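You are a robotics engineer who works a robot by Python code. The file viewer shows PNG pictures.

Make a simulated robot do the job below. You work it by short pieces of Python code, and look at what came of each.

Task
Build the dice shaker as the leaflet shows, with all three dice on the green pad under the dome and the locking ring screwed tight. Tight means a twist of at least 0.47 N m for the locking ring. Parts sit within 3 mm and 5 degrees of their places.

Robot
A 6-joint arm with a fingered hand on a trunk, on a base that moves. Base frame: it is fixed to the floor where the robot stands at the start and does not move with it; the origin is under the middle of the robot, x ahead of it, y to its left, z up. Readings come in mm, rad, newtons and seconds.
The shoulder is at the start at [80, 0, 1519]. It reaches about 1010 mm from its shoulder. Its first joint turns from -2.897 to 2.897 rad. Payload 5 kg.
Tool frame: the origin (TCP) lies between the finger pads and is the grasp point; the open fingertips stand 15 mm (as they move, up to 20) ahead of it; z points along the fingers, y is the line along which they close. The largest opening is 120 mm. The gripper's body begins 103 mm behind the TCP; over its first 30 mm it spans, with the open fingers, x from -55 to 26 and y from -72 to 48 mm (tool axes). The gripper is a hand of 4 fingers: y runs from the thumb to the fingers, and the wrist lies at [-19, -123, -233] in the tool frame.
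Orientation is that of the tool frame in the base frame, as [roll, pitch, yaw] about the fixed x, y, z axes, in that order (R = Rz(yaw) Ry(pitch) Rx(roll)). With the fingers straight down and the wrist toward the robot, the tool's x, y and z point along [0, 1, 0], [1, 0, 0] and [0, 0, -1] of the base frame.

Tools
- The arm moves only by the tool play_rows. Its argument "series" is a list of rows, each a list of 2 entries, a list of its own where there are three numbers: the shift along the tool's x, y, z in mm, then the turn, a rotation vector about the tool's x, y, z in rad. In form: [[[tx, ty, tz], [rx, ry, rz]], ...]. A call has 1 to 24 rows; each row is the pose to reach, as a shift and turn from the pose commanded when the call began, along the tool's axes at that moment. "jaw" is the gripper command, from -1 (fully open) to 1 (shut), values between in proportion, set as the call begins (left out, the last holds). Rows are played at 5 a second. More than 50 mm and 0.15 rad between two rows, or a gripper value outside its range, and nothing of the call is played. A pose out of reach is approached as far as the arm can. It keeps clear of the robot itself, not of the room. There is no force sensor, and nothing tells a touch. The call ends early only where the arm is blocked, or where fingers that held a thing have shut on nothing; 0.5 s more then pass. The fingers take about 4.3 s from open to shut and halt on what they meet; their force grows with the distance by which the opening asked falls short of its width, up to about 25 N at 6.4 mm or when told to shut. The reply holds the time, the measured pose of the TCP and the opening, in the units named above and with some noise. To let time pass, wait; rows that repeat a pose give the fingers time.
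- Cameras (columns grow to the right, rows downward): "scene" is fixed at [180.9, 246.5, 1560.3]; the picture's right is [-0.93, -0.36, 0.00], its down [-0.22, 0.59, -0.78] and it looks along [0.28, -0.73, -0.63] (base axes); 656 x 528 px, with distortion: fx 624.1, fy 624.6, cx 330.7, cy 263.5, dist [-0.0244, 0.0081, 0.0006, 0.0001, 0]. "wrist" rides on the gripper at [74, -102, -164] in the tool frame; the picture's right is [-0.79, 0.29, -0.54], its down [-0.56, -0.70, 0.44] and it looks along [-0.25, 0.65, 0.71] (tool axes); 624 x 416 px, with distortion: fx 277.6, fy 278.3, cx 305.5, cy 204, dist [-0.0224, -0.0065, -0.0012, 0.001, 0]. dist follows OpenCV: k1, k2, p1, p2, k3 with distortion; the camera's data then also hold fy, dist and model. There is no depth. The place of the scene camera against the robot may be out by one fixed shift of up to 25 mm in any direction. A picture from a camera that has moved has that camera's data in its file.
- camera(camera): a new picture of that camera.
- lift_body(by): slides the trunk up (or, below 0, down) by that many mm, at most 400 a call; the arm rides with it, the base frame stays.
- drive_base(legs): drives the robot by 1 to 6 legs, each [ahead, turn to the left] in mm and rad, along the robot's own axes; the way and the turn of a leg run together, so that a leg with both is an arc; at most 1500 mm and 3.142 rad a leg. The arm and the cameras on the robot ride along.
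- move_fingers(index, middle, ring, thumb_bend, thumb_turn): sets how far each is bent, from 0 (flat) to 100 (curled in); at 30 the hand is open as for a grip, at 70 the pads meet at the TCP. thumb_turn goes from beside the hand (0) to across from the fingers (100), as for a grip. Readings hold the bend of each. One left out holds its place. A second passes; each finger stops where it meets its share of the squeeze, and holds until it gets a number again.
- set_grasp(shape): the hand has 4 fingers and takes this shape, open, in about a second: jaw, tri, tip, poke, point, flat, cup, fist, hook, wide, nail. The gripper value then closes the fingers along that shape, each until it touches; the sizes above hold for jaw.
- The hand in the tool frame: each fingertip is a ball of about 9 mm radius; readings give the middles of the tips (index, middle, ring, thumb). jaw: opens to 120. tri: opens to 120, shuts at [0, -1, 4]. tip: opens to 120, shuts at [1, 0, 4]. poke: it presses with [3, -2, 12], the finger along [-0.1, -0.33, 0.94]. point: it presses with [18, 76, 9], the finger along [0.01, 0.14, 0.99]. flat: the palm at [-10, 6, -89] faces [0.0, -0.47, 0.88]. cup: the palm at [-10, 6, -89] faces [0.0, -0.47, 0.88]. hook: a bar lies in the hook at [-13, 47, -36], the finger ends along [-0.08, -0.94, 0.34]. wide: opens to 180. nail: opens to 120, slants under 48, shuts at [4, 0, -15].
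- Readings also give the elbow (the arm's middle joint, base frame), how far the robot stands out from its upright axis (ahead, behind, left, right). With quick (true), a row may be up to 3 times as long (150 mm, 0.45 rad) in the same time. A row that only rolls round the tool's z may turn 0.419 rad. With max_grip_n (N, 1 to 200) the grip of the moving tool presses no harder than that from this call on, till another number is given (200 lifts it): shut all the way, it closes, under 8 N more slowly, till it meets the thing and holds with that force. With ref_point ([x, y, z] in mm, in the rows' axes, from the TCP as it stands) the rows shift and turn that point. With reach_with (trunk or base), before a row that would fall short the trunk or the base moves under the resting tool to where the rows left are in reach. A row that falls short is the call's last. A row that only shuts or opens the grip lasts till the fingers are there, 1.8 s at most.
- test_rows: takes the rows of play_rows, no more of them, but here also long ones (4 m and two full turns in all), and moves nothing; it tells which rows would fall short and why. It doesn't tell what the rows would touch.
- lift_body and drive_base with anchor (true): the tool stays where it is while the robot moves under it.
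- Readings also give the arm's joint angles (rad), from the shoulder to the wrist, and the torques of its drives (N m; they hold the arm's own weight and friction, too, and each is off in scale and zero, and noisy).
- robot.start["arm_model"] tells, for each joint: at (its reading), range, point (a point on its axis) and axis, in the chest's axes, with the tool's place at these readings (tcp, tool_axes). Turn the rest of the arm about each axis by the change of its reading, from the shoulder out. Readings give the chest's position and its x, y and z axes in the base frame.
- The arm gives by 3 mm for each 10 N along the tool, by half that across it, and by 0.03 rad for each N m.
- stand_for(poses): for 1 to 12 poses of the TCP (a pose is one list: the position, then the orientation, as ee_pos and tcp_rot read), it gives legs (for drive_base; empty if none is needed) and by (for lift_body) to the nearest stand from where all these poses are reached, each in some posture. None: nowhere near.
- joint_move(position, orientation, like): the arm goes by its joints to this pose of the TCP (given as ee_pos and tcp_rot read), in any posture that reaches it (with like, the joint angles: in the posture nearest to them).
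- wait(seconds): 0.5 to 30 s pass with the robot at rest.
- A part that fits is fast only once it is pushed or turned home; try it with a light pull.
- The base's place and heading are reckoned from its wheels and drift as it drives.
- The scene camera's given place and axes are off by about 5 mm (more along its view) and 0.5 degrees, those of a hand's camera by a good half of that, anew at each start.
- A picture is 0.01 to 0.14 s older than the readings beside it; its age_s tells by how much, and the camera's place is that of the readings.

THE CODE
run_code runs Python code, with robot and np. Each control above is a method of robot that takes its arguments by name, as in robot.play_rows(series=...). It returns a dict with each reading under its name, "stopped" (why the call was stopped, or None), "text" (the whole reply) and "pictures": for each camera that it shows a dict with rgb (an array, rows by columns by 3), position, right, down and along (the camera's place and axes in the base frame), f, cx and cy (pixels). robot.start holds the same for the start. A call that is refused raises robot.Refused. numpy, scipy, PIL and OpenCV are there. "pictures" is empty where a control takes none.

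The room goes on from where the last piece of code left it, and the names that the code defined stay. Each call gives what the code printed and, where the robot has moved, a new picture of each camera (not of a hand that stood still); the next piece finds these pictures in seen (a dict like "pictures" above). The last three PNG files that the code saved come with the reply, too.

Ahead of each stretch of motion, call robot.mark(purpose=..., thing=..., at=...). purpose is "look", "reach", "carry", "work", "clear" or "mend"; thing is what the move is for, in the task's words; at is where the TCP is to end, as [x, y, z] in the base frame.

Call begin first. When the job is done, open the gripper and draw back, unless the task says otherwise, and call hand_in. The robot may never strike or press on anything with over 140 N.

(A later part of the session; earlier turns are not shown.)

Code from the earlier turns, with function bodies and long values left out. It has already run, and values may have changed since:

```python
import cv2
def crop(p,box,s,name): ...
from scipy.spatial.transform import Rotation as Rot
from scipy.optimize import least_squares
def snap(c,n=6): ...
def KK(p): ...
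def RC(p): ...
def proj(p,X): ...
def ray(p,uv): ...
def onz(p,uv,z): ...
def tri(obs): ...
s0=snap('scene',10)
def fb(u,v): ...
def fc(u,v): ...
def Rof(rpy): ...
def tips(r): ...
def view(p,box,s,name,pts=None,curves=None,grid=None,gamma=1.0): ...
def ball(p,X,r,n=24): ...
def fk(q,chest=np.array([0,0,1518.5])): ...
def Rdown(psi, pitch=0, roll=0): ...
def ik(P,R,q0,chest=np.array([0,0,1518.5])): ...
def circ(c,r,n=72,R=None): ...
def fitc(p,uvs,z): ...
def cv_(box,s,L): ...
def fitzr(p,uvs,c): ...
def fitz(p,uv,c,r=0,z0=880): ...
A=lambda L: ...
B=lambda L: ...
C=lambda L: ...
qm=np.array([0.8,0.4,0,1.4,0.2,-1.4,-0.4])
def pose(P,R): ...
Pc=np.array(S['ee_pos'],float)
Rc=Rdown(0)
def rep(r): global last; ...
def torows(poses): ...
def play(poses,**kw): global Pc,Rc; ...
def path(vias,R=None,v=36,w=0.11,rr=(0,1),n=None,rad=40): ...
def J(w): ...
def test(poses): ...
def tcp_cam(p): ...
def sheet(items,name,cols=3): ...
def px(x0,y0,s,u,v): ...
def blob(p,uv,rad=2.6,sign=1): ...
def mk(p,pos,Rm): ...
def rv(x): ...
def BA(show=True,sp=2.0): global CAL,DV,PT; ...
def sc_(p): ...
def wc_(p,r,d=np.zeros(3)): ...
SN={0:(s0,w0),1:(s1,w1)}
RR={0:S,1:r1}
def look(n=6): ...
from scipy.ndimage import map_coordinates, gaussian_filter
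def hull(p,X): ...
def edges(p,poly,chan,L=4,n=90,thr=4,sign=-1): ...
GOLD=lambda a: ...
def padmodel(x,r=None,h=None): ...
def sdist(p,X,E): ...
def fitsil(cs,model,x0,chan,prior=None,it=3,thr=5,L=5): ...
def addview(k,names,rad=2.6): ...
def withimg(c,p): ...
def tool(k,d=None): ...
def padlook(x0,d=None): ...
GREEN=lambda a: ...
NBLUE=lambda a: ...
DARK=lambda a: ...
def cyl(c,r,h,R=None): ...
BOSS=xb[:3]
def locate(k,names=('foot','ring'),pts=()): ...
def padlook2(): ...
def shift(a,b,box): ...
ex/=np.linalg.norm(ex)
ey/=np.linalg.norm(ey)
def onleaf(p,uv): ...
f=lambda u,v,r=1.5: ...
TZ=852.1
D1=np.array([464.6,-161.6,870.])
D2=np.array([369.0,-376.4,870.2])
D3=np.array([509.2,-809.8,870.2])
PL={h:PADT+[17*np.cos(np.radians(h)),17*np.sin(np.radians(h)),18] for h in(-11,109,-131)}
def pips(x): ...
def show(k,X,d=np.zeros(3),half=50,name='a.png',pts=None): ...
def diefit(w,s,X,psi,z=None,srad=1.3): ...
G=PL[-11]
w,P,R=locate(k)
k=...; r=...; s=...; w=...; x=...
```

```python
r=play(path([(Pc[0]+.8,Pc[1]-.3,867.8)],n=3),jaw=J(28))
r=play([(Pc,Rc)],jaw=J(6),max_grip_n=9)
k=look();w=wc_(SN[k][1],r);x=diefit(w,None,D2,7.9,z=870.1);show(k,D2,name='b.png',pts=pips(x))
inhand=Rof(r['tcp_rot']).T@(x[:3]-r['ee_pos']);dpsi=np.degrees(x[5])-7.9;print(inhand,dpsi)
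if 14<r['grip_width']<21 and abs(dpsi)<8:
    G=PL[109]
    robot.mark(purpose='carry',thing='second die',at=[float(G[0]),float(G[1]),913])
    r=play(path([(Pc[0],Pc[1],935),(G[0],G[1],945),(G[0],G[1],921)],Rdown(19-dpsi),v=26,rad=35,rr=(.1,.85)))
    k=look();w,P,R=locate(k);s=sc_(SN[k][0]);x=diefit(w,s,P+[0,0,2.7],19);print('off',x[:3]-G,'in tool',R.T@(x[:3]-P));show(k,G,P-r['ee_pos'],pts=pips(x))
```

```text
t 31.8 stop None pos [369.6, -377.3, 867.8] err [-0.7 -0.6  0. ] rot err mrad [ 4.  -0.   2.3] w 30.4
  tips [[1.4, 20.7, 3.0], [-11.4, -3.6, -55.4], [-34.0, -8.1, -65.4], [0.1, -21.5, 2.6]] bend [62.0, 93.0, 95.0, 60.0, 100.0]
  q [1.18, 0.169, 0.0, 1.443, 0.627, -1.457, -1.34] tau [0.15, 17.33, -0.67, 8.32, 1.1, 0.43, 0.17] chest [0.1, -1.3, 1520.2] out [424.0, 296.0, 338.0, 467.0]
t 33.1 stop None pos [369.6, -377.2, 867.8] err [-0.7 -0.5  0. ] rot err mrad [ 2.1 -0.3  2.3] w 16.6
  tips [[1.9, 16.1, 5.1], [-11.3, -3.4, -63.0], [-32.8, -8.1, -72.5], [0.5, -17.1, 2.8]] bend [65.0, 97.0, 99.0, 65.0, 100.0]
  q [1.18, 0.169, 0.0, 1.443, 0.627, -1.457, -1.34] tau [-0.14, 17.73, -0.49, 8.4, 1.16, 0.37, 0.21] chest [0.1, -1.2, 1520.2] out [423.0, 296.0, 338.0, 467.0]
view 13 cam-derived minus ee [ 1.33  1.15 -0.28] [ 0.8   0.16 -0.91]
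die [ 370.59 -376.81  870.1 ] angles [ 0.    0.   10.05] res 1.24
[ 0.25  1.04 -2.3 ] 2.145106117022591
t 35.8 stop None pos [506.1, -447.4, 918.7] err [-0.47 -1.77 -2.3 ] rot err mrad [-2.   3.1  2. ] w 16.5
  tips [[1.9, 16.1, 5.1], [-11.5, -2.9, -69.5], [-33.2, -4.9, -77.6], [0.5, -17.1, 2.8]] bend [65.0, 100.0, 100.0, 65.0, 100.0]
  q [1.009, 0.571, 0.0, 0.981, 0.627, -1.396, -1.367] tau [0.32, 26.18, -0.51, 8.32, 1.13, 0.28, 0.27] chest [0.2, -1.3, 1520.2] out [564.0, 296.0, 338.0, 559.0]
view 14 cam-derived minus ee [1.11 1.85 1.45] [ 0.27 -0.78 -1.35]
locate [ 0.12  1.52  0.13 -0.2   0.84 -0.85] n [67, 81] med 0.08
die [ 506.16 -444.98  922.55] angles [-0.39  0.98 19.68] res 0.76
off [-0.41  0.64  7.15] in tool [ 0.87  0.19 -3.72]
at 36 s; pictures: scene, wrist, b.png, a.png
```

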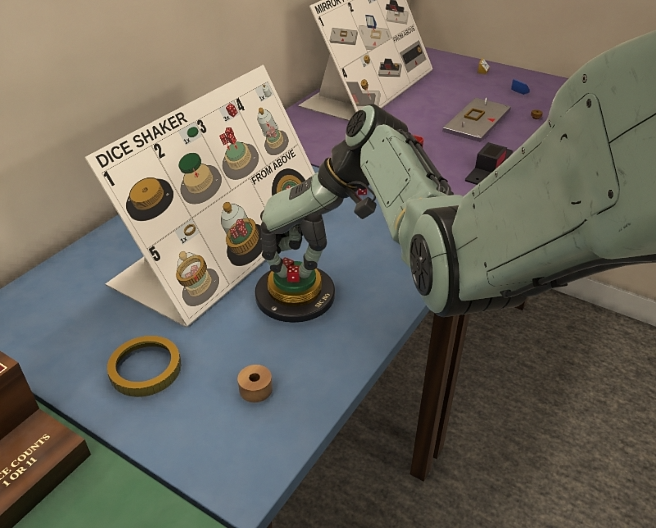

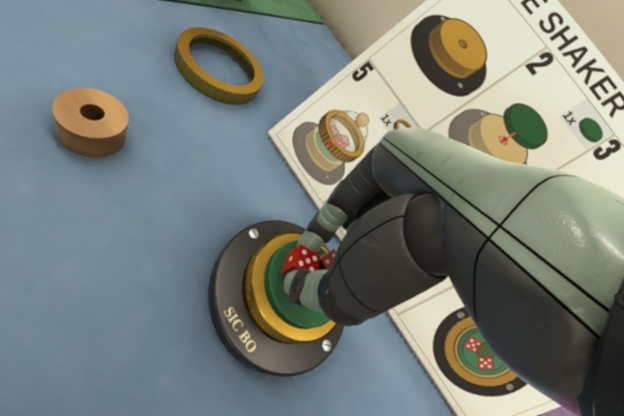

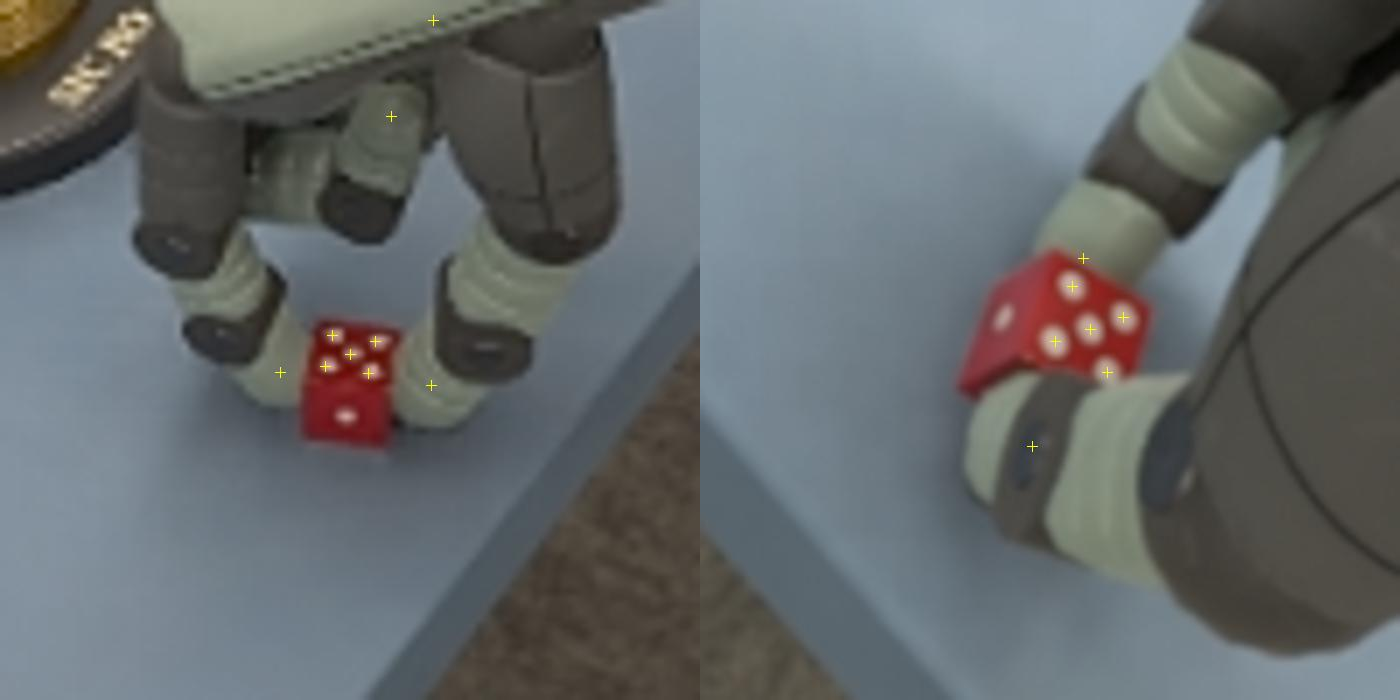

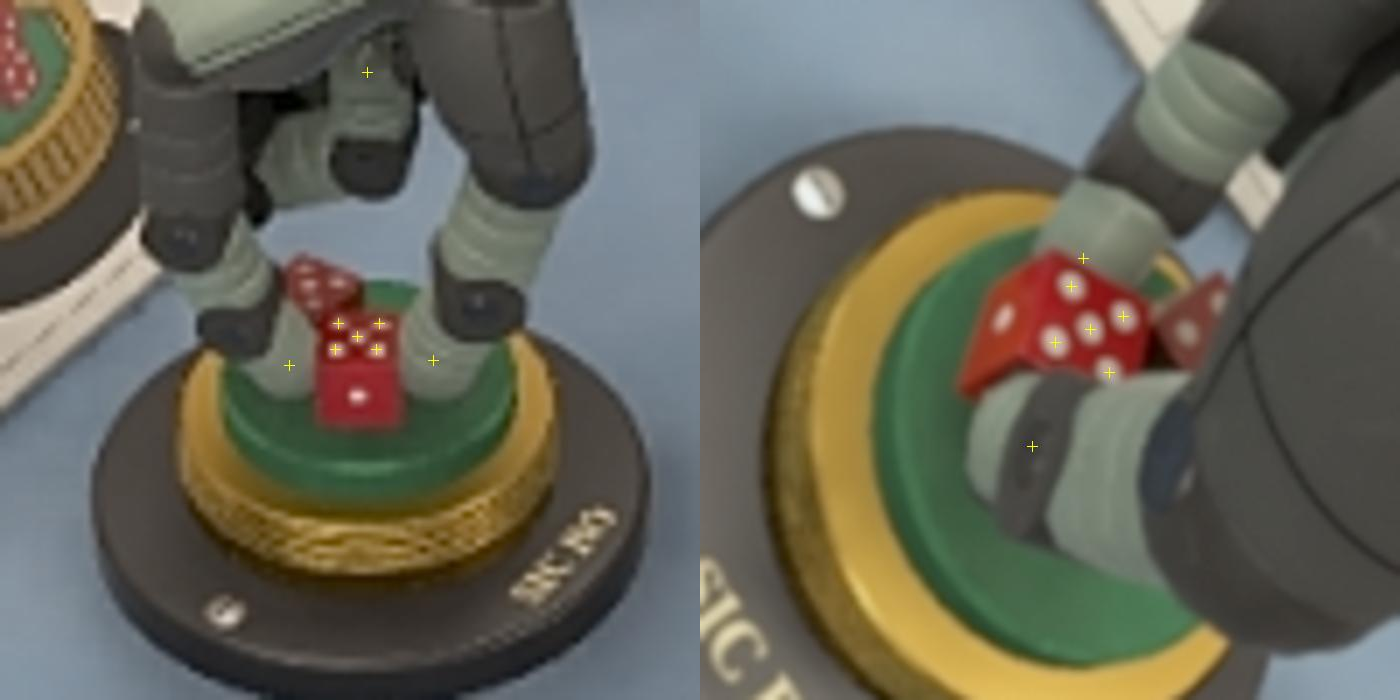

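```python
r=play(path([Pc+[0,0,-6.0]],n=2))
robot.mark(purpose='clear',thing='second die',at=[506,-446,1000])
r=play([(Pc,Rc)],jaw=J(34))
k=look();w,P,R=locate(k);s=sc_(SN[k][0]);x=diefit(w,s,G,19,z=G[2]);print('off',x[:3]-G,'in tool',R.T@(x[:3]-P));show(k,G,P-r['ee_pos'],pts=pips(x))
w12=wc_(SN[12][1],RR[12])
view(w12,(0,200,160,416),5,'b.png',gamma=.55)
for z in (100,200,300): print([onz(w12,uv,z) for uv in [(0,280),(28,301),(50,364),(35,415)]])
print('leg',[onz(w12,uv,0) for uv in [(84,285),(99,280),(70,262)]])
s=sc_(s0);print('edge',onz(s,(487,223),TZ),onz(s,(258,527),TZ),'tray',[onz(s,uv,TZ) for uv in [(358,165),(395,175),(421,156)]])
print('dome',fitc(s,C([(460,650),(922,660),(700,785),(540,745),(860,750)]),TZ+.5))
```

```text
t 36.4 stop None pos [506.8, -446.3, 913.3] err [ 0.23 -0.67 -1.7 ] rot err mrad [-2.   3.1  0. ] w 17.1
  tips [[1.9, 16.1, 5.1], [-11.5, -2.9, -69.5], [-33.2, -4.9, -77.6], [0.5, -17.1, 2.8]] bend [65.0, 100.0, 100.0, 65.0, 100.0]
  q [1.009, 0.571, 0.0, 0.965, 0.628, -1.384, -1.375] tau [-0.02, 26.33, -0.53, 8.51, 1.11, 0.38, 0.21] chest [0.3, -1.6, 1520.2] out [564.0, 296.0, 338.0, 558.0]
t 38.1 stop None pos [506.7, -446.2, 913.4] err [ 0.13 -0.57 -1.6 ] rot err mrad [-3.9  2.6  0. ] w 36.1
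  tips [[0.8, 26.2, 4.0], [-11.0, -4.6, -57.2], [-32.7, -8.5, -66.1], [0.3, -27.4, 3.0]] bend [58.0, 93.0, 95.0, 59.0, 100.0]
  q [1.009, 0.571, 0.0, 0.967, 0.628, -1.384, -1.375] tau [0.01, 26.54, -0.32, 8.17, 1.07, 0.29, 0.23] chest [0.2, -1.4, 1520.2] out [563.0, 296.0, 338.0, 558.0]
view 15 cam-derived minus ee [-1.52  2.54  0.29] [2.14 0.37 2.28]
locate [-0.71  0.48  0.57  0.39  0.46  0.52] n [64, 84] med 0.07
die [ 506.65 -445.    915.4 ] angles [ 0.    0.   19.16] res 0.08
off [0.09 0.63 0.  ] in tool [ 0.5   0.84 -1.44]
[array([286.69,  19.51, 100.  ]), array([286.32, -63.67, 100.  ]), array([ 211.41, -210.5 ,  100.  ]), array([ 121.64, -264.56,  100.  ])]
[array([283.55, -15.7 , 200.  ]), array([283.22, -90.2 , 200.  ]), array([ 216.13, -221.71,  200.  ]), array([ 135.73, -270.13,  200.  ])]
[array([280.41, -50.9 , 300.  ]), array([ 280.12, -116.73,  300.  ]), array([ 220.84, -232.91,  300.  ]), array([ 149.81, -275.69,  300.  ])]
leg [array([ 399.44, -106.8 ,    0.  ]), array([ 433.62, -125.93,    0.  ]), array([426.14, -27.54,   0.  ])]
edge [ 242.14 -792.34  852.1 ] [387.82 -64.25 852.1 ] tray [array([ 552.48, -914.17,  852.1 ]), array([ 462.68, -902.59,  852.1 ]), array([  430.54, -1006.58,   852.1 ])]
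dome (array([ 368.24, -702.77,   44.34]), np.float64(0.44))
at 38 s; pictures: scene, wrist, a.png, b.png
```

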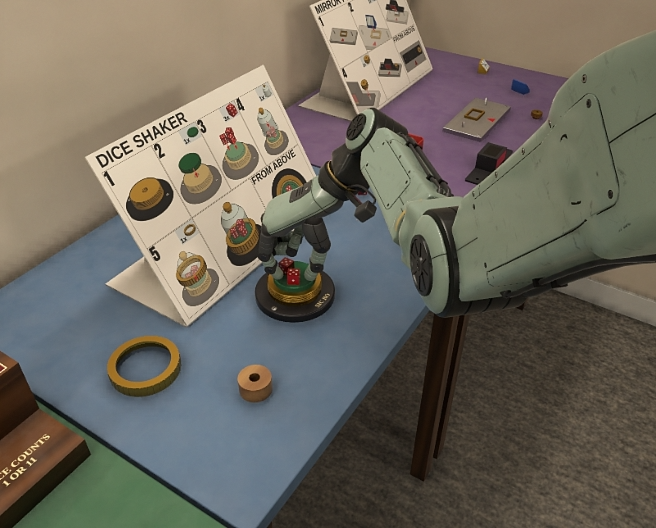

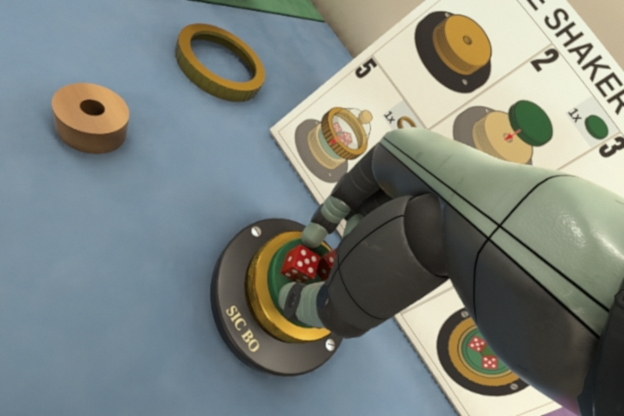

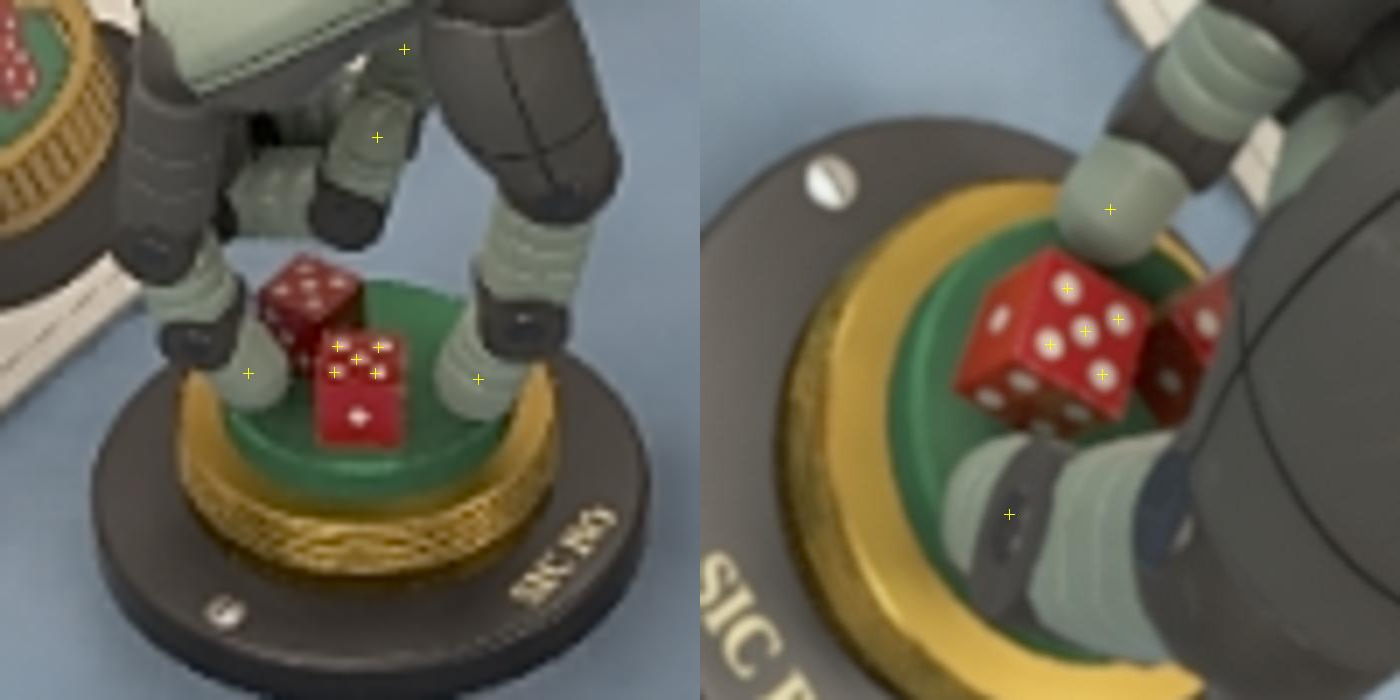

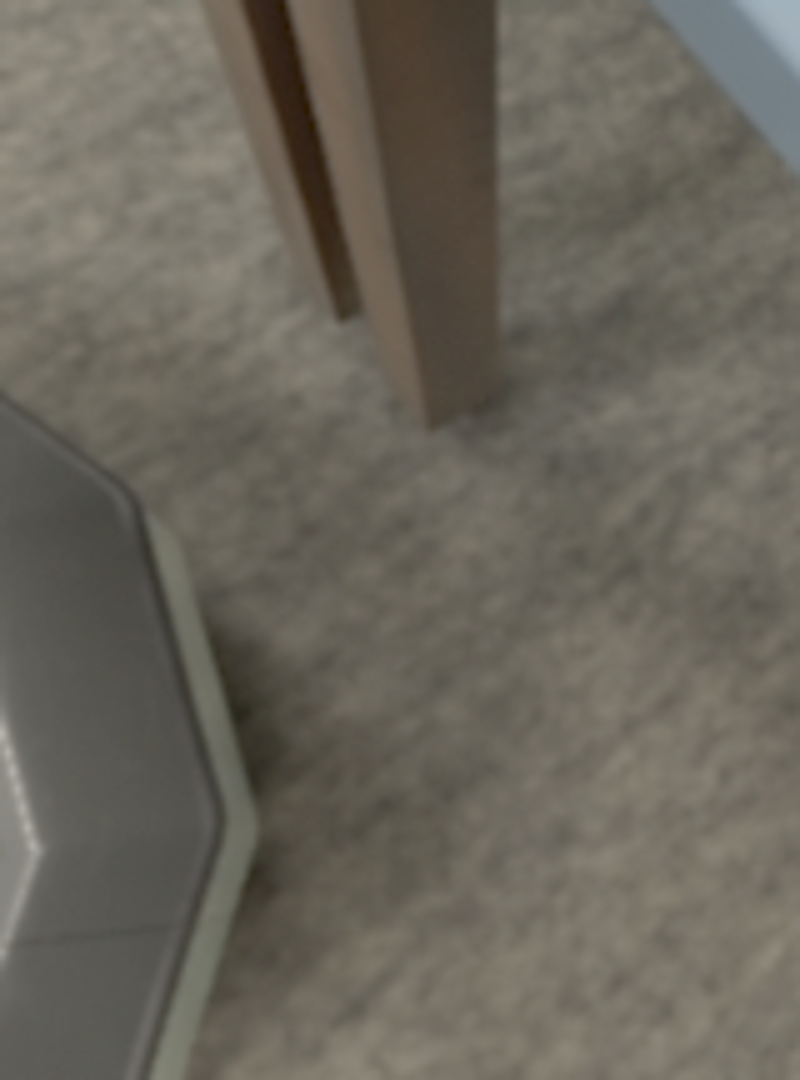

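```python
robot.mark(purpose='reach',thing='third die',at=[509,-810,867.5])
pp=path([(Pc[0],Pc[1],968),(482,-638,965)],Rdown(-70),v=26,w=.125,rad=25,rr=(.13,1))
print(len(pp),ik(pp[-1][0],pp[-1][1],qm))
r=play(pp,jaw=J(40))
k=look()
r=robot.drive_base(legs=[[0,-1.42]],anchor=True);rep(r);print(r['robot x, y, heading'],r['chest axes'])
k=look();print(SN[k][0]['position'],SN[k][0]['along'])
```

```text
18 (array([ 1.  ,  0.69,  0.  ,  0.9 , -0.16, -0.96,  0.27]), np.float64(2.903935129423989e-13))
t 42.2 stop None pos [482.5, -638.2, 964.2] err [ 0.5 -0.2 -0.8] rot err mrad [ 3.5 -1.9  2.9] w 40.8
  tips [[0.2, 29.0, 5.1], [-10.9, -4.5, -55.4], [-33.2, -9.4, -65.0], [-0.4, -30.1, 3.0]] bend [56.0, 93.0, 95.0, 57.0, 100.0]
  q [0.998, 0.693, 0.0, 0.895, -0.159, -0.962, 0.271] tau [-0.18, 29.41, -0.72, 9.2, -0.39, 1.44, 0.16] chest [0.1, -1.5, 1520.2] out [528.0, 296.0, 338.0, 697.0]
view 16 cam-derived minus ee [1.36 0.58 1.79] [-0.22  2.25 -1.48]
t 54.6 stop None pos [435.2, -671.2, 964.6] err [-46.8 -33.2  -0.4] rot err mrad [ -4.    0.8 -72.1] w 40.8
  tips [[0.2, 29.0, 5.1], [-10.9, -4.5, -55.4], [-33.2, -9.4, -65.0], [-0.4, -30.1, 3.0]] bend [56.0, 93.0, 95.0, 57.0, 100.0]
  q [-0.586, 0.616, 0.0, 1.031, -0.267, -1.054, 0.452] tau [-0.34, 28.94, -0.57, 8.95, -0.56, 1.44, 0.25] chest [0.3, -1.2, 1520.2] out [761.0, 296.0, 447.0, 338.0]
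[-1.4, 4.2, -1.491] [[0.0786, -0.9969, 0.0], [0.9969, 0.0786, -0.0001], [0.0001, 0.0, 1.0]]
view 17 cam-derived minus ee [1.84 0.02 0.57] [ 2.84 -1.79 -0.15]
[ 180.3  246.4 1560.3] [ 0.28 -0.73 -0.63]
at 55 s; pictures: scene, wrist
```

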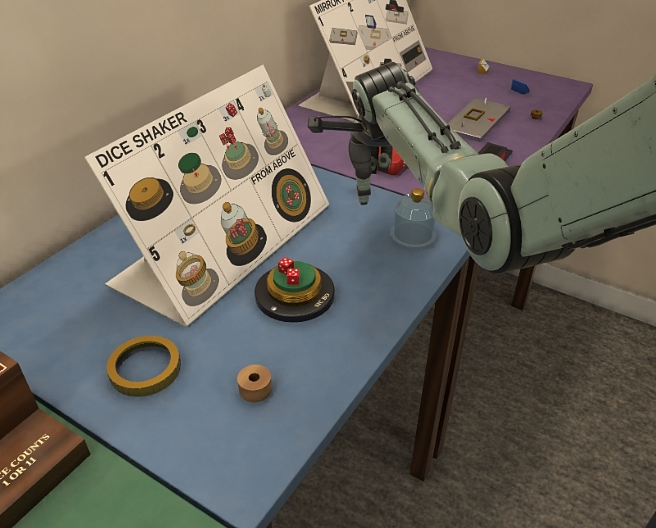

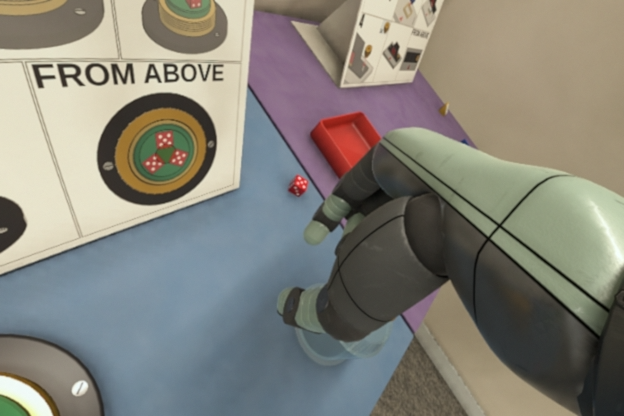

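```python
sheet([(SN[16][0],(0,0,656,528),1),(SN[17][0],(0,0,656,528),1),(SN[16][1],(0,0,624,416),1),(SN[17][1],(0,0,624,416),1)],'a.png',2)
print(shift(SN[16][1],SN[17][1],(90,60,235,210)),shift(s0,SN[17][0],(90,130,170,220)),shift(SN[16][0],SN[17][0],(355,62,415,130)))
print(r['text']);print(SN[17][0]['along'].tolist(),s0['along'].tolist())
```

```text
Traceback (most recent call last):
  File "code31", line 3, in <module>
    print(shift(SN[16][1],SN[17][1],(90,60,235,210)),shift(s0,SN[17][0],(90,130,170,220)),shift(SN[16][0],SN[17][0],(355,62,415,130)))
          ~~~~~^^^^^^^^^^^^^^^^^^^^^^^^^^^^^^^^^^^^^
  File "code23", line 5, in shift
    M=np.eye(2,3,dtype=np.float32);_,M=cv2.findTransformECC(g(a),g(b),M,cv2.MOTION_TRANSLATION,(3,100,1e-6),None,3);return M[:,2]
                                       ~~~~~~~~~~~~~~~~~~~~^^^^^^^^^^^^^^^^^^^^^^^^^^^^^^^^^^^^^^^^^^^^^^^^^^^^^^^^
cv2.error: OpenCV(4.12.0) /io/opencv/modules/video/src/ecc.cpp:589: error: (-7:Iterations do not converge) The algorithm stopped before its convergence. The correlation is going to be minimized. Images may be uncorrelated or non-overlapped in function 'findTransformECC'
at 55 s; pictures: a.png
```

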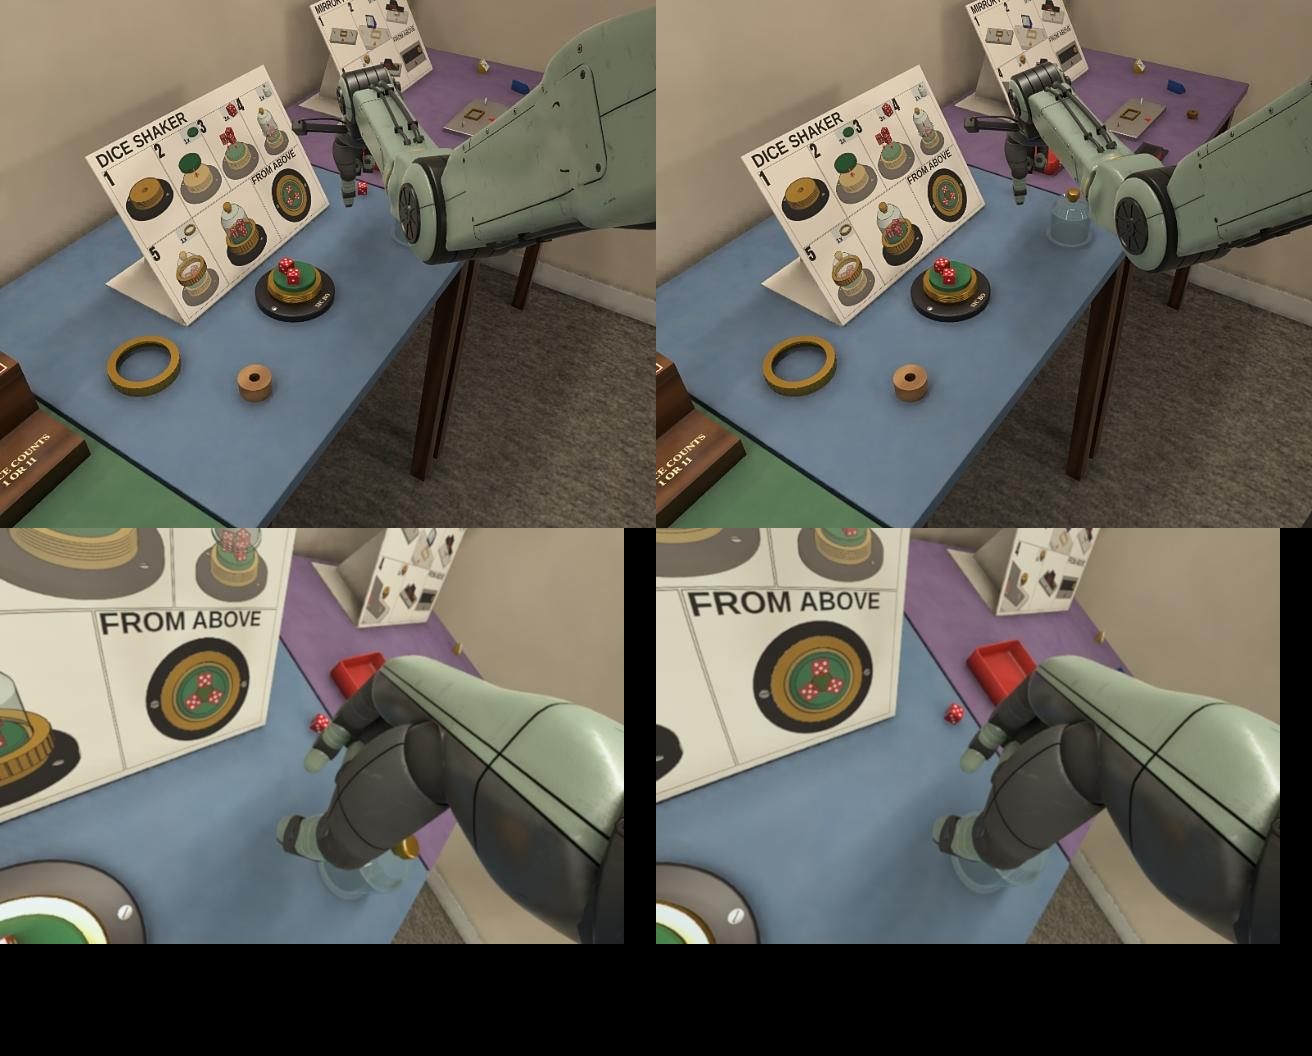

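```python
print(r['text'])
SC=sc_(s0)
def sc_(p): return withimg(SC,p)
LN=np.cross(PT['leafTL']-PT['leafBL'],PT['leafTR']-PT['leafTL']);LN/=np.linalg.norm(LN)
def leaf3(p,uv):
    d=ray(p,uv);return p['position']+d*((PT['leafBL']-p['position'])@LN)/(d@LN)
sift=cv2.SIFT_create(contrastThreshold=.02)
def feats(p):
    g=cv2.resize(cv2.cvtColor(p['rgb'],cv2.COLOR_RGB2GRAY),None,fx=2,fy=2,interpolation=cv2.INTER_CUBIC)
    kp,de=sift.detectAndCompute(g,None);return (np.array([q.pt for q in kp])+.5)/2-.5,de
HM=np.zeros((416,624),np.uint8);cv2.fillPoly(HM,[np.int32([(380,120),(420,118),(624,170),(624,416),(540,416),(445,300),(360,365),(250,390),(255,320),(295,200)])],1)
MAP=[]
def addmap(w):
    uv,de=feats(w);X=np.array([leaf3(w,q) for q in uv]);a=(X-PT['leafBL'])@ex;b=(X-PT['leafBL'])@ey
    m=(a>3)&(a<414)&(b>3)&(b<296)&(HM[uv[:,1].astype(int),uv[:,0].astype(int)]==0);MAP.append((X[m],de[m]));print('map',m.sum())
addmap(wc_(SN[16][1],RR[16],np.array([.3,.7,.3])))
for kk in (4,11,15): addmap(locate(kk)[0])
OD=np.zeros(3)
def toworld(r,od=None):
    od=OD if od is None else od
    q=dict(r);Rz=rv([0,0,od[2]]);q['raw']=r.get('raw',(r['ee_pos'],r['tcp_rot']))
    q['ee_pos']=(Rz@q['raw'][0]+[od[0],od[1],0]);q['tcp_rot']=Rot.from_matrix(Rz@Rof(q['raw'][1])).as_euler('xyz');return q
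def drift(k,pts=()):
    p=SN[k][1];uv,de=feats(p);X=[];U=[]
    for Xm,dm in MAP:
        for a,b in cv2.BFMatcher().knnMatch(dm,de,k=2):
            if a.distance<.7*b.distance:X.append(Xm[a.queryIdx]);U.append(uv[a.trainIdx])
    for a,b in pts: X+=[a]*10;U+=[b]*10
    X=np.array(X);U=np.array(U)
    f=lambda od:(proj(wc_(p,toworld(RR[k],od)),X)-U).ravel()
    o=least_squares(f,OD,loss='soft_l1',f_scale=3,x_scale=[1,1,.001]);o=least_squares(f,o.x,loss='cauchy',f_scale=1,x_scale=[1,1,.001])
    print('drift',o.x.round(4).tolist(),len(X),np.median(np.abs(o.fun)));return o.x
SCR2=np.r_[2*BOSS[:2]-PT['screw'][:2],PT['screw'][2]]
OD=drift(17,[(SCR2,blob(SN[17][1],(80,387),10))]);rw=toworld(RR[17]);print(rw['ee_pos'],np.degrees(rw['tcp_rot']))
b=RR[17]['robot x, y, heading'];print('base',rv([0,0,OD[2]])@[b[0],b[1],0]+[OD[0],OD[1],0],np.degrees(b[2]+OD[2]))
w=wc_(SN[17][1],rw);x=diefit(w,None,D3,-70,z=870.1)
x=diefit(wc_(SN[16][1],RR[16]),None,D3,-70,z=870.1)
```

```text
t: 54.6
ee_pos: [435.2, -671.2, 964.6]
tcp_rot: [3.138, 0.002, 0.277]
grip_width: 40.8
shape: tip
bend: [56.0, 93.0, 95.0, 57.0, 100.0]
fingertips: [[0.2, 29.0, 5.1], [-10.9, -4.5, -55.4], [-33.2, -9.4, -65.0], [-0.4, -30.1, 3.0]]
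joint angles: [-0.586, 0.616, 0.0, 1.031, -0.267, -1.054, 0.452]
joint torques: [-0.34, 28.94, -0.57, 8.95, -0.56, 1.44, 0.25]
elbow: [173.5, -289.4, 1208.4]
trunk travel left (down, up): [-798.0, 42.0]
robot x, y, heading: [-1.4, 4.2, -1.491]
stands out: [761.0, 296.0, 447.0, 338.0]
chest position: [0.3, -1.2, 1520.2]
chest axes: [[0.0786, -0.9969, 0.0], [0.9969, 0.0786, -0.0001], [0.0001, 0.0, 1.0]]
map 750
locate [ 1.47  0.79 -0.45  0.47 -0.42  0.42] n [56, 86] med 0.08
map 523
locate [ 0.98  1.04  0.43 -0.45  3.03  3.04] n [75, 44] med 0.11
map 808
locate [-0.71  0.48  0.57  0.39  0.46  0.52] n [64, 84] med 0.07
map 513
drift [30.1061, 12.9356, -0.0254] 260 34.90363075569107
[ 448.11 -669.1   964.6 ] [179.79   0.11  14.42]
base [28.81 17.17  0.  ] -86.88385493440907
die [ 500.45 -811.78  870.1 ] angles [  0.     0.   -81.59] res 3.4
die [ 510.24 -809.29  870.1 ] angles [  0.     0.   -64.87] res 0.3
at 55 s; pictures: none, as the robot has not moved
```

```python
def matches(p,c0=None,gate=60):
    uv,de=feats(p);X=[];U=[]
    for Xm,dm in MAP:
        for a,b in cv2.BFMatcher().knnMatch(dm,de,k=2):
            if a.distance<.75*b.distance:X.append(Xm[a.queryIdx]);U.append(uv[a.trainIdx])
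    X=np.array(X);U=np.array(U)
    if c0 is not None:
        m=np.linalg.norm(proj(c0,X)-U,axis=1)<gate;X=X[m];U=U[m]
    H,m=cv2.findHomography(np.c_[X@ex,X@ey],U,cv2.RANSAC,2.5);m=m.ravel()>0;return X[m],U[m]
def drift(k,pts=()):
    p=SN[k][1];X,U=matches(p,wc_(p,toworld(RR[k])));X=list(X);U=list(U)
    for a,b in pts: X+=[a]*10;U+=[b]*10
    X=np.array(X);U=np.array(U)
    f=lambda od:(proj(wc_(p,toworld(RR[k],od)),X)-U).ravel()
    o=least_squares(f,OD,loss='soft_l1',f_scale=1,x_scale=[1,1,.001])
    print('drift',o.x.round(4).tolist(),len(X),np.median(np.abs(o.fun)),o.fun[-2:]);return o.x
OD=np.zeros(3)
OD=drift(17,[(SCR2,blob(SN[17][1],(80,387),10))]);rw=toworld(RR[17]);print(rw['ee_pos'],np.degrees(rw['tcp_rot']))
b=RR[17]['robot x, y, heading'];print('base',rv([0,0,OD[2]])@[b[0],b[1],0]+[OD[0],OD[1],0],np.degrees(b[2]+OD[2]))
w=wc_(SN[17][1],rw);x=diefit(w,None,D3,-66,z=870.1)
sheet([(w,(270,160,330,220),8,dict(pts=proj(w,pips(x)))),(SN[16][1],(300,270,440,390),4)],'a.png',2)
```

```text
drift [-1.5694, -0.4437, 0.038] 121 0.35800223734033665 [0.1  0.48]
[ 458.83 -654.62  964.6 ] [179.79   0.11  18.05]
base [-3.13  3.7   0.  ] -83.24988337190513
die [ 510.59 -809.45  870.1 ] angles [  0.     0.   -64.66] res 0.15
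at 55 s; pictures: a.png
```

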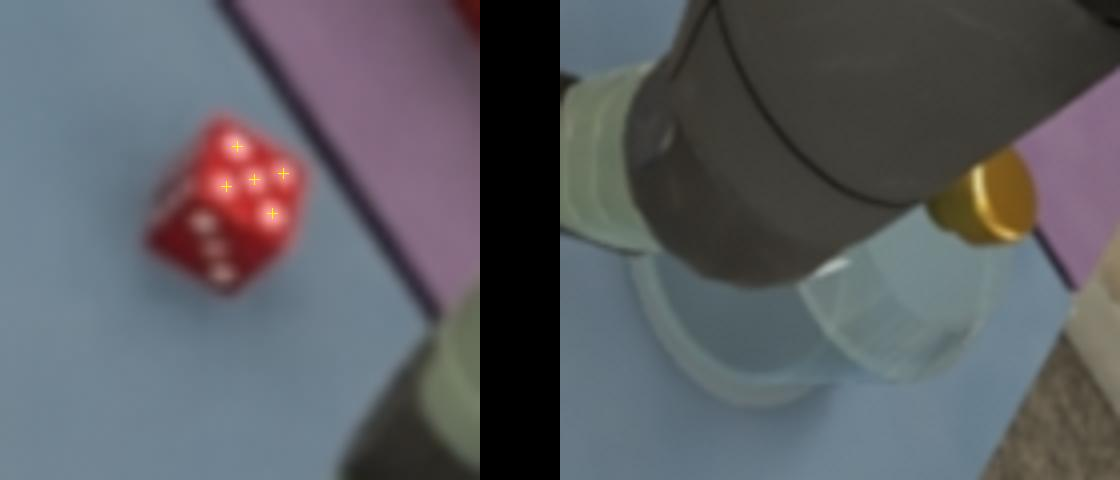

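```python
def ikw(P,R,base,hd,cz,q0=None):
    Rz=rv([0,0,-hd]);return ik(Rz@(np.array(P,float)-[base[0],base[1],0]),Rz@R,np.array([-.9,.3,0,1.4,0,-1.3,0]) if q0 is None else q0,np.array([0,0,cz]))
hd=np.radians(-83.25);bs=np.array([-1.3,-1.6])+160*np.array([np.cos(hd),np.sin(hd)]);ok=True
for n_,P,psis in [('die3',(510.5,-809.4,867),(-64.7,)),('dome',(368,-703,900),(-40,-10,10)),('base hi',(512,-461,1020),(-30,0,15)),('base',(512,-461,895),(90,60,30,0,-60,-90,-120,-140)),('ring',(653,-227,868),(0,)),('ring hi',(640,-250,1020),(0,))]:
    for psi in psis:
        q,e=ikw(P,Rdown(psi),bs,hd,1460);print(n_,psi,q,round(e,1))
        if n_=='die3' and (e>.1 or q[3]<.5):ok=False
if ok:
    r=robot.drive_base(legs=[[160,0]]);rep(r);print(r['robot x, y, heading'],toworld(r)['ee_pos'])
    k=look()
```

```text
die3 -64.7 [-0.61  0.69  0.    0.79 -0.22 -0.86  0.37] 0.0
dome -40 [-0.41  0.22  0.    1.65  0.21 -1.26 -0.34] 0.0
dome -10 [-0.32  0.33  0.    1.48  0.52 -1.43 -0.93] 0.0
dome 10 [-0.3   0.44  0.    1.31  0.62 -1.57 -1.27] 0.0
base hi -30 [-1.01  0.2   0.    2.05 -0.05 -1.61  0.06] 0.0
base hi 0 [-0.87  0.26  0.    1.97  0.34 -1.66 -0.46] 0.0
base hi 15 [-0.82  0.31  0.    1.89  0.5  -1.74 -0.69] 0.0
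base 90 [-0.85  0.62  0.    0.99  0.57 -1.95 -2.05] 0.0
base 60 [-0.8   0.45  0.    1.28  0.66 -1.78 -1.58] 0.0
base 30 [-0.8   0.29  0.    1.54  0.59 -1.55 -1.11] 0.0
base 0 [-0.87  0.15  0.    1.73  0.35 -1.33 -0.58] 0.0
base -60 [-1.16  0.13  0.    1.75 -0.43 -1.39  0.72] 0.0
base -90 [-1.24  0.25  0.    1.59 -0.63 -1.66  1.24] 0.0
base -120 [-1.26  0.41  0.    1.35 -0.65 -1.92  1.72] 0.0
base -140 [-1.23  0.53  0.    1.13 -0.56 -2.01  2.06] 9.8
ring 0 [-1.44  0.31  0.    1.42  0.01 -1.09 -0.01] 0.0
ring hi 0 [-1.39  0.38  0.    1.78  0.04 -1.52 -0.05] 0.0
t 56.7 stop None pos [445.3, -832.3, 963.9] err [ -36.7 -194.3   -1.1] rot err mrad [ -4.    0.8 -74.1] w 40.8
  tips [[0.2, 29.0, 5.1], [-10.9, -4.5, -55.4], [-33.2, -9.4, -65.0], [-0.4, -30.1, 3.0]] bend [56.0, 93.0, 95.0, 57.0, 100.0]
  q [-0.586, 0.616, 0.0, 1.031, -0.265, -1.054, 0.45] tau [-0.11, 28.64, -0.73, 9.38, -0.58, 1.36, 0.2] chest [11.4, -158.9, 1519.8] out [761.0, 296.0, 447.0, 338.0]
[10.8, -160.1, -1.489] [ 475.04 -815.22  963.9 ]
view 18 cam-derived minus ee [1.75 0.17 2.07] [ 0.07 -0.05 -0.71]
at 57 s; pictures: scene, wrist
```

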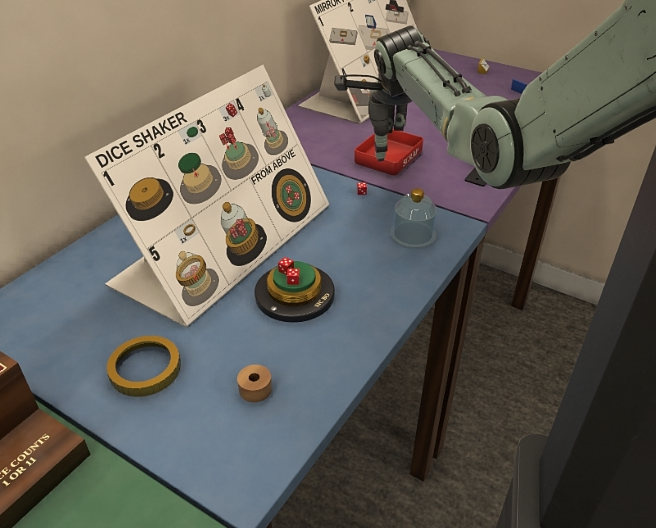

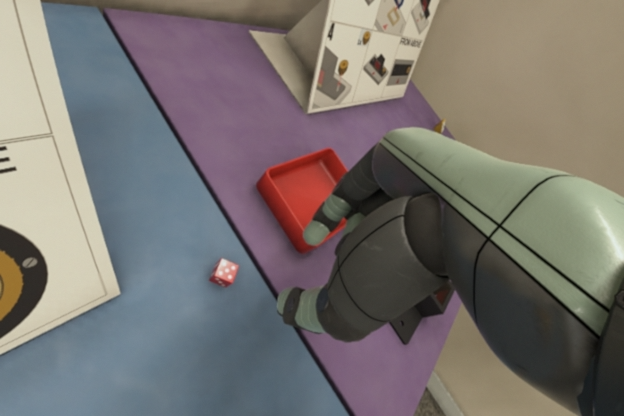

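```python
_rep=rep
def rep(r):
    r=toworld(r);r['ee_pos']=r['ee_pos'].round(2);_rep(r);return r
def play(poses,**kw):
    global Pc,Rc
    r=robot.play_rows(series=torows(poses),**kw)
    Pc=np.array(poses[-1][0],float);Rc=poses[-1][1].copy()
    r=rep(r)
    if r['stopped']: print(r['text'])
    return r
D3=np.array([510.4,-809.4,870.1])
r=rep(robot.lift_body(by=-55))
Pc=np.array(r['ee_pos'])+[0,0,.8];Rc=Rdown(np.degrees(r['tcp_rot'][2])-90)
k=look();w=wc_(SN[k][1],r);x=diefit(w,None,D3,-64.7,z=870.1)
if np.linalg.norm(x[:3]-D3)<7 and abs(np.degrees(x[5])+64.7)<3:
    r=play(path([(x[0],x[1],888)],Rdown(np.degrees(x[5])),n=3))
    k=look();w=wc_(SN[k][1],r);x=diefit(w,None,x[:3],-64.7,z=870.1)
show(k,D3,pts=pips(x))
```

```text
t 57.9 stop None pos [ 475.26 -815.61  910.2 ] err [  -6.74 -177.61  -54.8 ] rot err mrad [ -3.4  -1.2 -36.1] w 40.8
  tips [[0.2, 29.0, 5.1], [-10.9, -4.5, -55.4], [-33.2, -9.4, -65.0], [-0.4, -30.1, 3.0]] bend [56.0, 93.0, 95.0, 57.0, 100.0]
  q [-0.586, 0.618, 0.0, 1.03, -0.267, -1.052, 0.452] tau [-0.1, 28.5, -0.54, 8.84, -0.6, 1.44, 0.27] chest [12.4, -160.1, 1465.5] out [762.0, 296.0, 447.0, 338.0]
view 19 cam-derived minus ee [-27.69 -17.58  -0.13] [  0.95   1.12 -36.27]
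die [ 507.97 -809.74  870.1 ] angles [  0.     0.   -64.63] res 0.45
t 59.1 stop None pos [ 507.78 -807.67  885.3 ] err [-0.19  2.07 -2.7 ] rot err mrad [-4.6 -1.1 -2.7] w 40.8
  tips [[0.2, 29.0, 5.1], [-10.9, -4.5, -55.4], [-33.2, -9.4, -65.0], [-0.4, -30.1, 3.0]] bend [56.0, 93.0, 95.0, 57.0, 100.0]
  q [-0.609, 0.67, 0.0, 0.864, -0.213, -0.916, 0.358] tau [0.2, 30.09, -0.38, 9.76, -0.31, 1.51, 0.19] chest [12.4, -160.4, 1465.6] out [758.0, 296.0, 463.0, 338.0]
view 20 cam-derived minus ee [-27.82 -18.89   1.57] [  1.62  -1.81 -36.8 ]
die [ 508.99 -808.32  870.1 ] angles [  0.     0.   -65.11] res 0.09
at 59 s; pictures: scene, wrist, a.png
```

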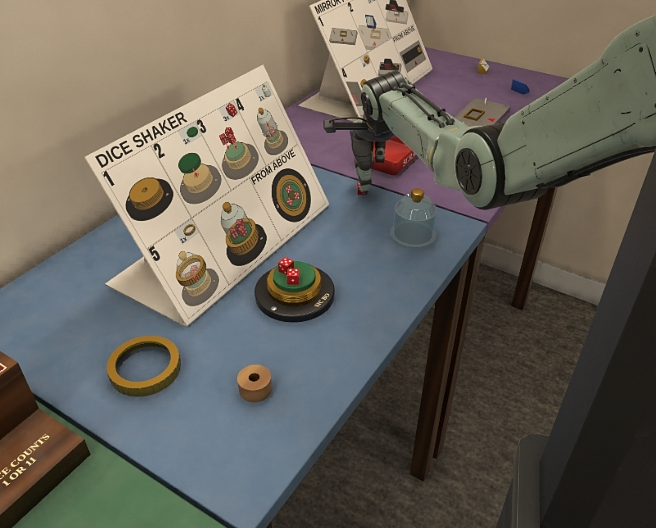

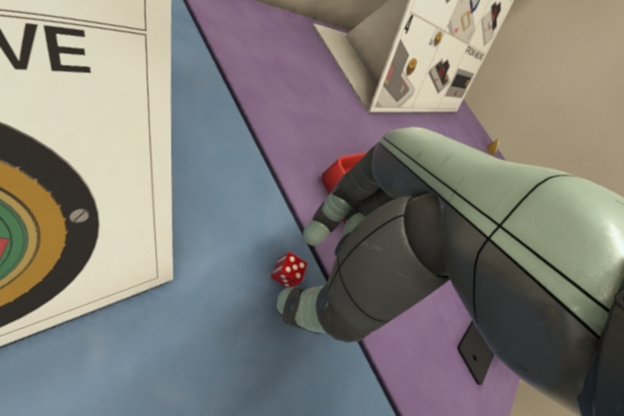

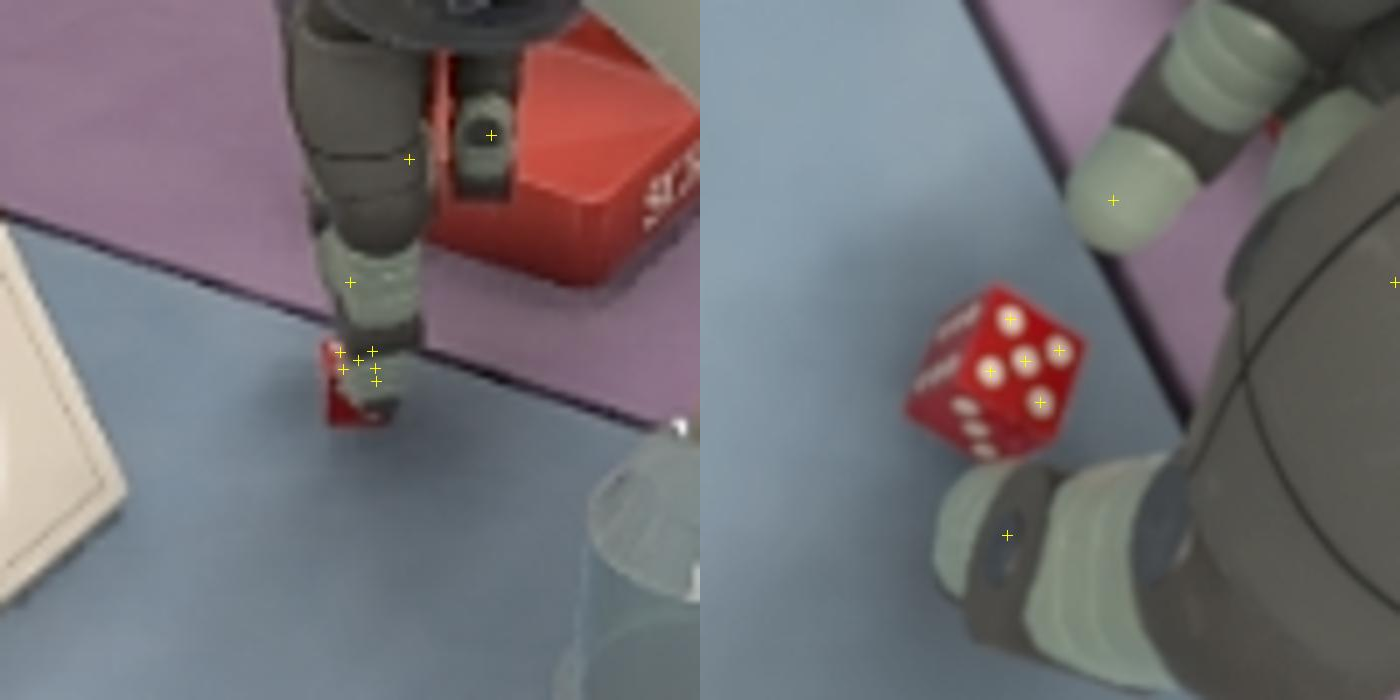

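```python
r=play(path([Pc+[0.6,-.4,-17.8]],n=2),jaw=J(28))
r=play([(Pc,Rc)],jaw=J(6),max_grip_n=9)
k=look();w=wc_(SN[k][1],r);x=diefit(w,None,x[:3],-64.7,z=870.1);show(k,D3,name='b.png',pts=pips(x))
inhand=Rof(r['tcp_rot']).T@(x[:3]-r['ee_pos']);dpsi=np.degrees(x[5])+64.63;print(inhand,dpsi)
if 14<r['grip_width']<21 and abs(dpsi)<8:
    G=PL[-131]
    robot.mark(purpose='carry',thing='third die',at=[float(G[0]),float(G[1]),913])
    r=play(path([(Pc[0],Pc[1],925),(488,-720,945),(G[0],G[1],955),(G[0],G[1],938)],Rdown(-41-dpsi),v=30,rad=30,rr=(.15,.9)))
    k=look();OD=drift(k);r=RR[k]=toworld(RR[k])
    w,P,R=locate(k,('foot',));s=sc_(SN[k][0]);x=diefit(w,s,P+[0,0,2.7],-41,z=P[2]+2.7);print('off',x[:3]-G,'in tool',R.T@(x[:3]-P));show(k,G,P-r['ee_pos'],pts=pips(x))
```

```text
t 60.0 stop None pos [ 510.07 -809.98  868.4 ] err [ 1.5   0.16 -1.8 ] rot err mrad [-4.2 -2.  -2.7] w 30.8
  tips [[1.1, 23.1, 4.4], [-11.9, -5.3, -56.7], [-32.8, -8.2, -66.1], [0.4, -23.3, 3.3]] bend [60.0, 93.0, 95.0, 60.0, 100.0]
  q [-0.609, 0.693, 0.0, 0.77, -0.225, -0.845, 0.38] tau [-0.38, 29.65, -0.52, 9.26, -0.48, 1.35, 0.23] chest [12.6, -160.4, 1465.6] out [760.0, 296.0, 465.0, 338.0]
t 61.5 stop None pos [ 509.96 -809.79  868.3 ] err [ 1.39  0.35 -1.9 ] rot err mrad [-4.2 -2.  -2.7] w 17.5
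  tips [[2.2, 16.2, 4.0], [-10.2, -4.1, -64.5], [-33.6, -7.9, -73.0], [-0.2, -17.0, 3.0]] bend [65.0, 97.0, 99.0, 64.0, 100.0]
  q [-0.609, 0.693, 0.0, 0.77, -0.227, -0.845, 0.38] tau [-0.4, 29.96, -0.5, 9.17, -0.42, 1.4, 0.19] chest [12.6, -160.5, 1465.6] out [760.0, 296.0, 464.0, 338.0]
view 21 cam-derived minus ee [-27.22 -17.89   0.85] [  0.43  -1.72 -37.22]
die [ 509.13 -811.04  870.1 ] angles [  0.     0.   -61.11] res 2.75
[-1.28  0.78 -1.8 ] 3.5206712977032097
t 65.3 stop None pos [ 503.07 -475.91  936.9 ] err [ 2.12 -1.38 -1.1 ] rot err mrad [ 3.3 -2.4 -2.7] w 17.5
  tips [[2.2, 16.2, 4.0], [-11.8, -3.3, -69.3], [-33.2, -5.5, -76.7], [-0.2, -17.0, 3.0]] bend [65.0, 100.0, 100.0, 64.0, 100.0]
  q [-1.045, 0.11, 0.0, 1.887, -0.218, -1.388, 0.342] tau [-0.56, 16.69, -0.66, 8.87, -0.42, 1.47, 0.26] chest [12.4, -160.5, 1465.6] out [436.0, 296.0, 496.0, 338.0]
view 22 cam-derived minus ee [-16.38 -17.16   0.81] [ -0.91   1.31 -37.96]
drift [-5.0613, -2.339, 0.0433] 251 0.475773975864783 [-0.26  0.03]
locate [ 0.15  0.18 -0.27  0.02  0.05 -0.02] n [80] med 0.07
die [ 501.51 -475.81  939.33] angles [  0.    0.  -41.8] res 1.14
off [ 0.56 -1.28 23.93] in tool [-1.14  0.09 -2.7 ]
at 65 s; pictures: scene, wrist, b.png, a.png
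```

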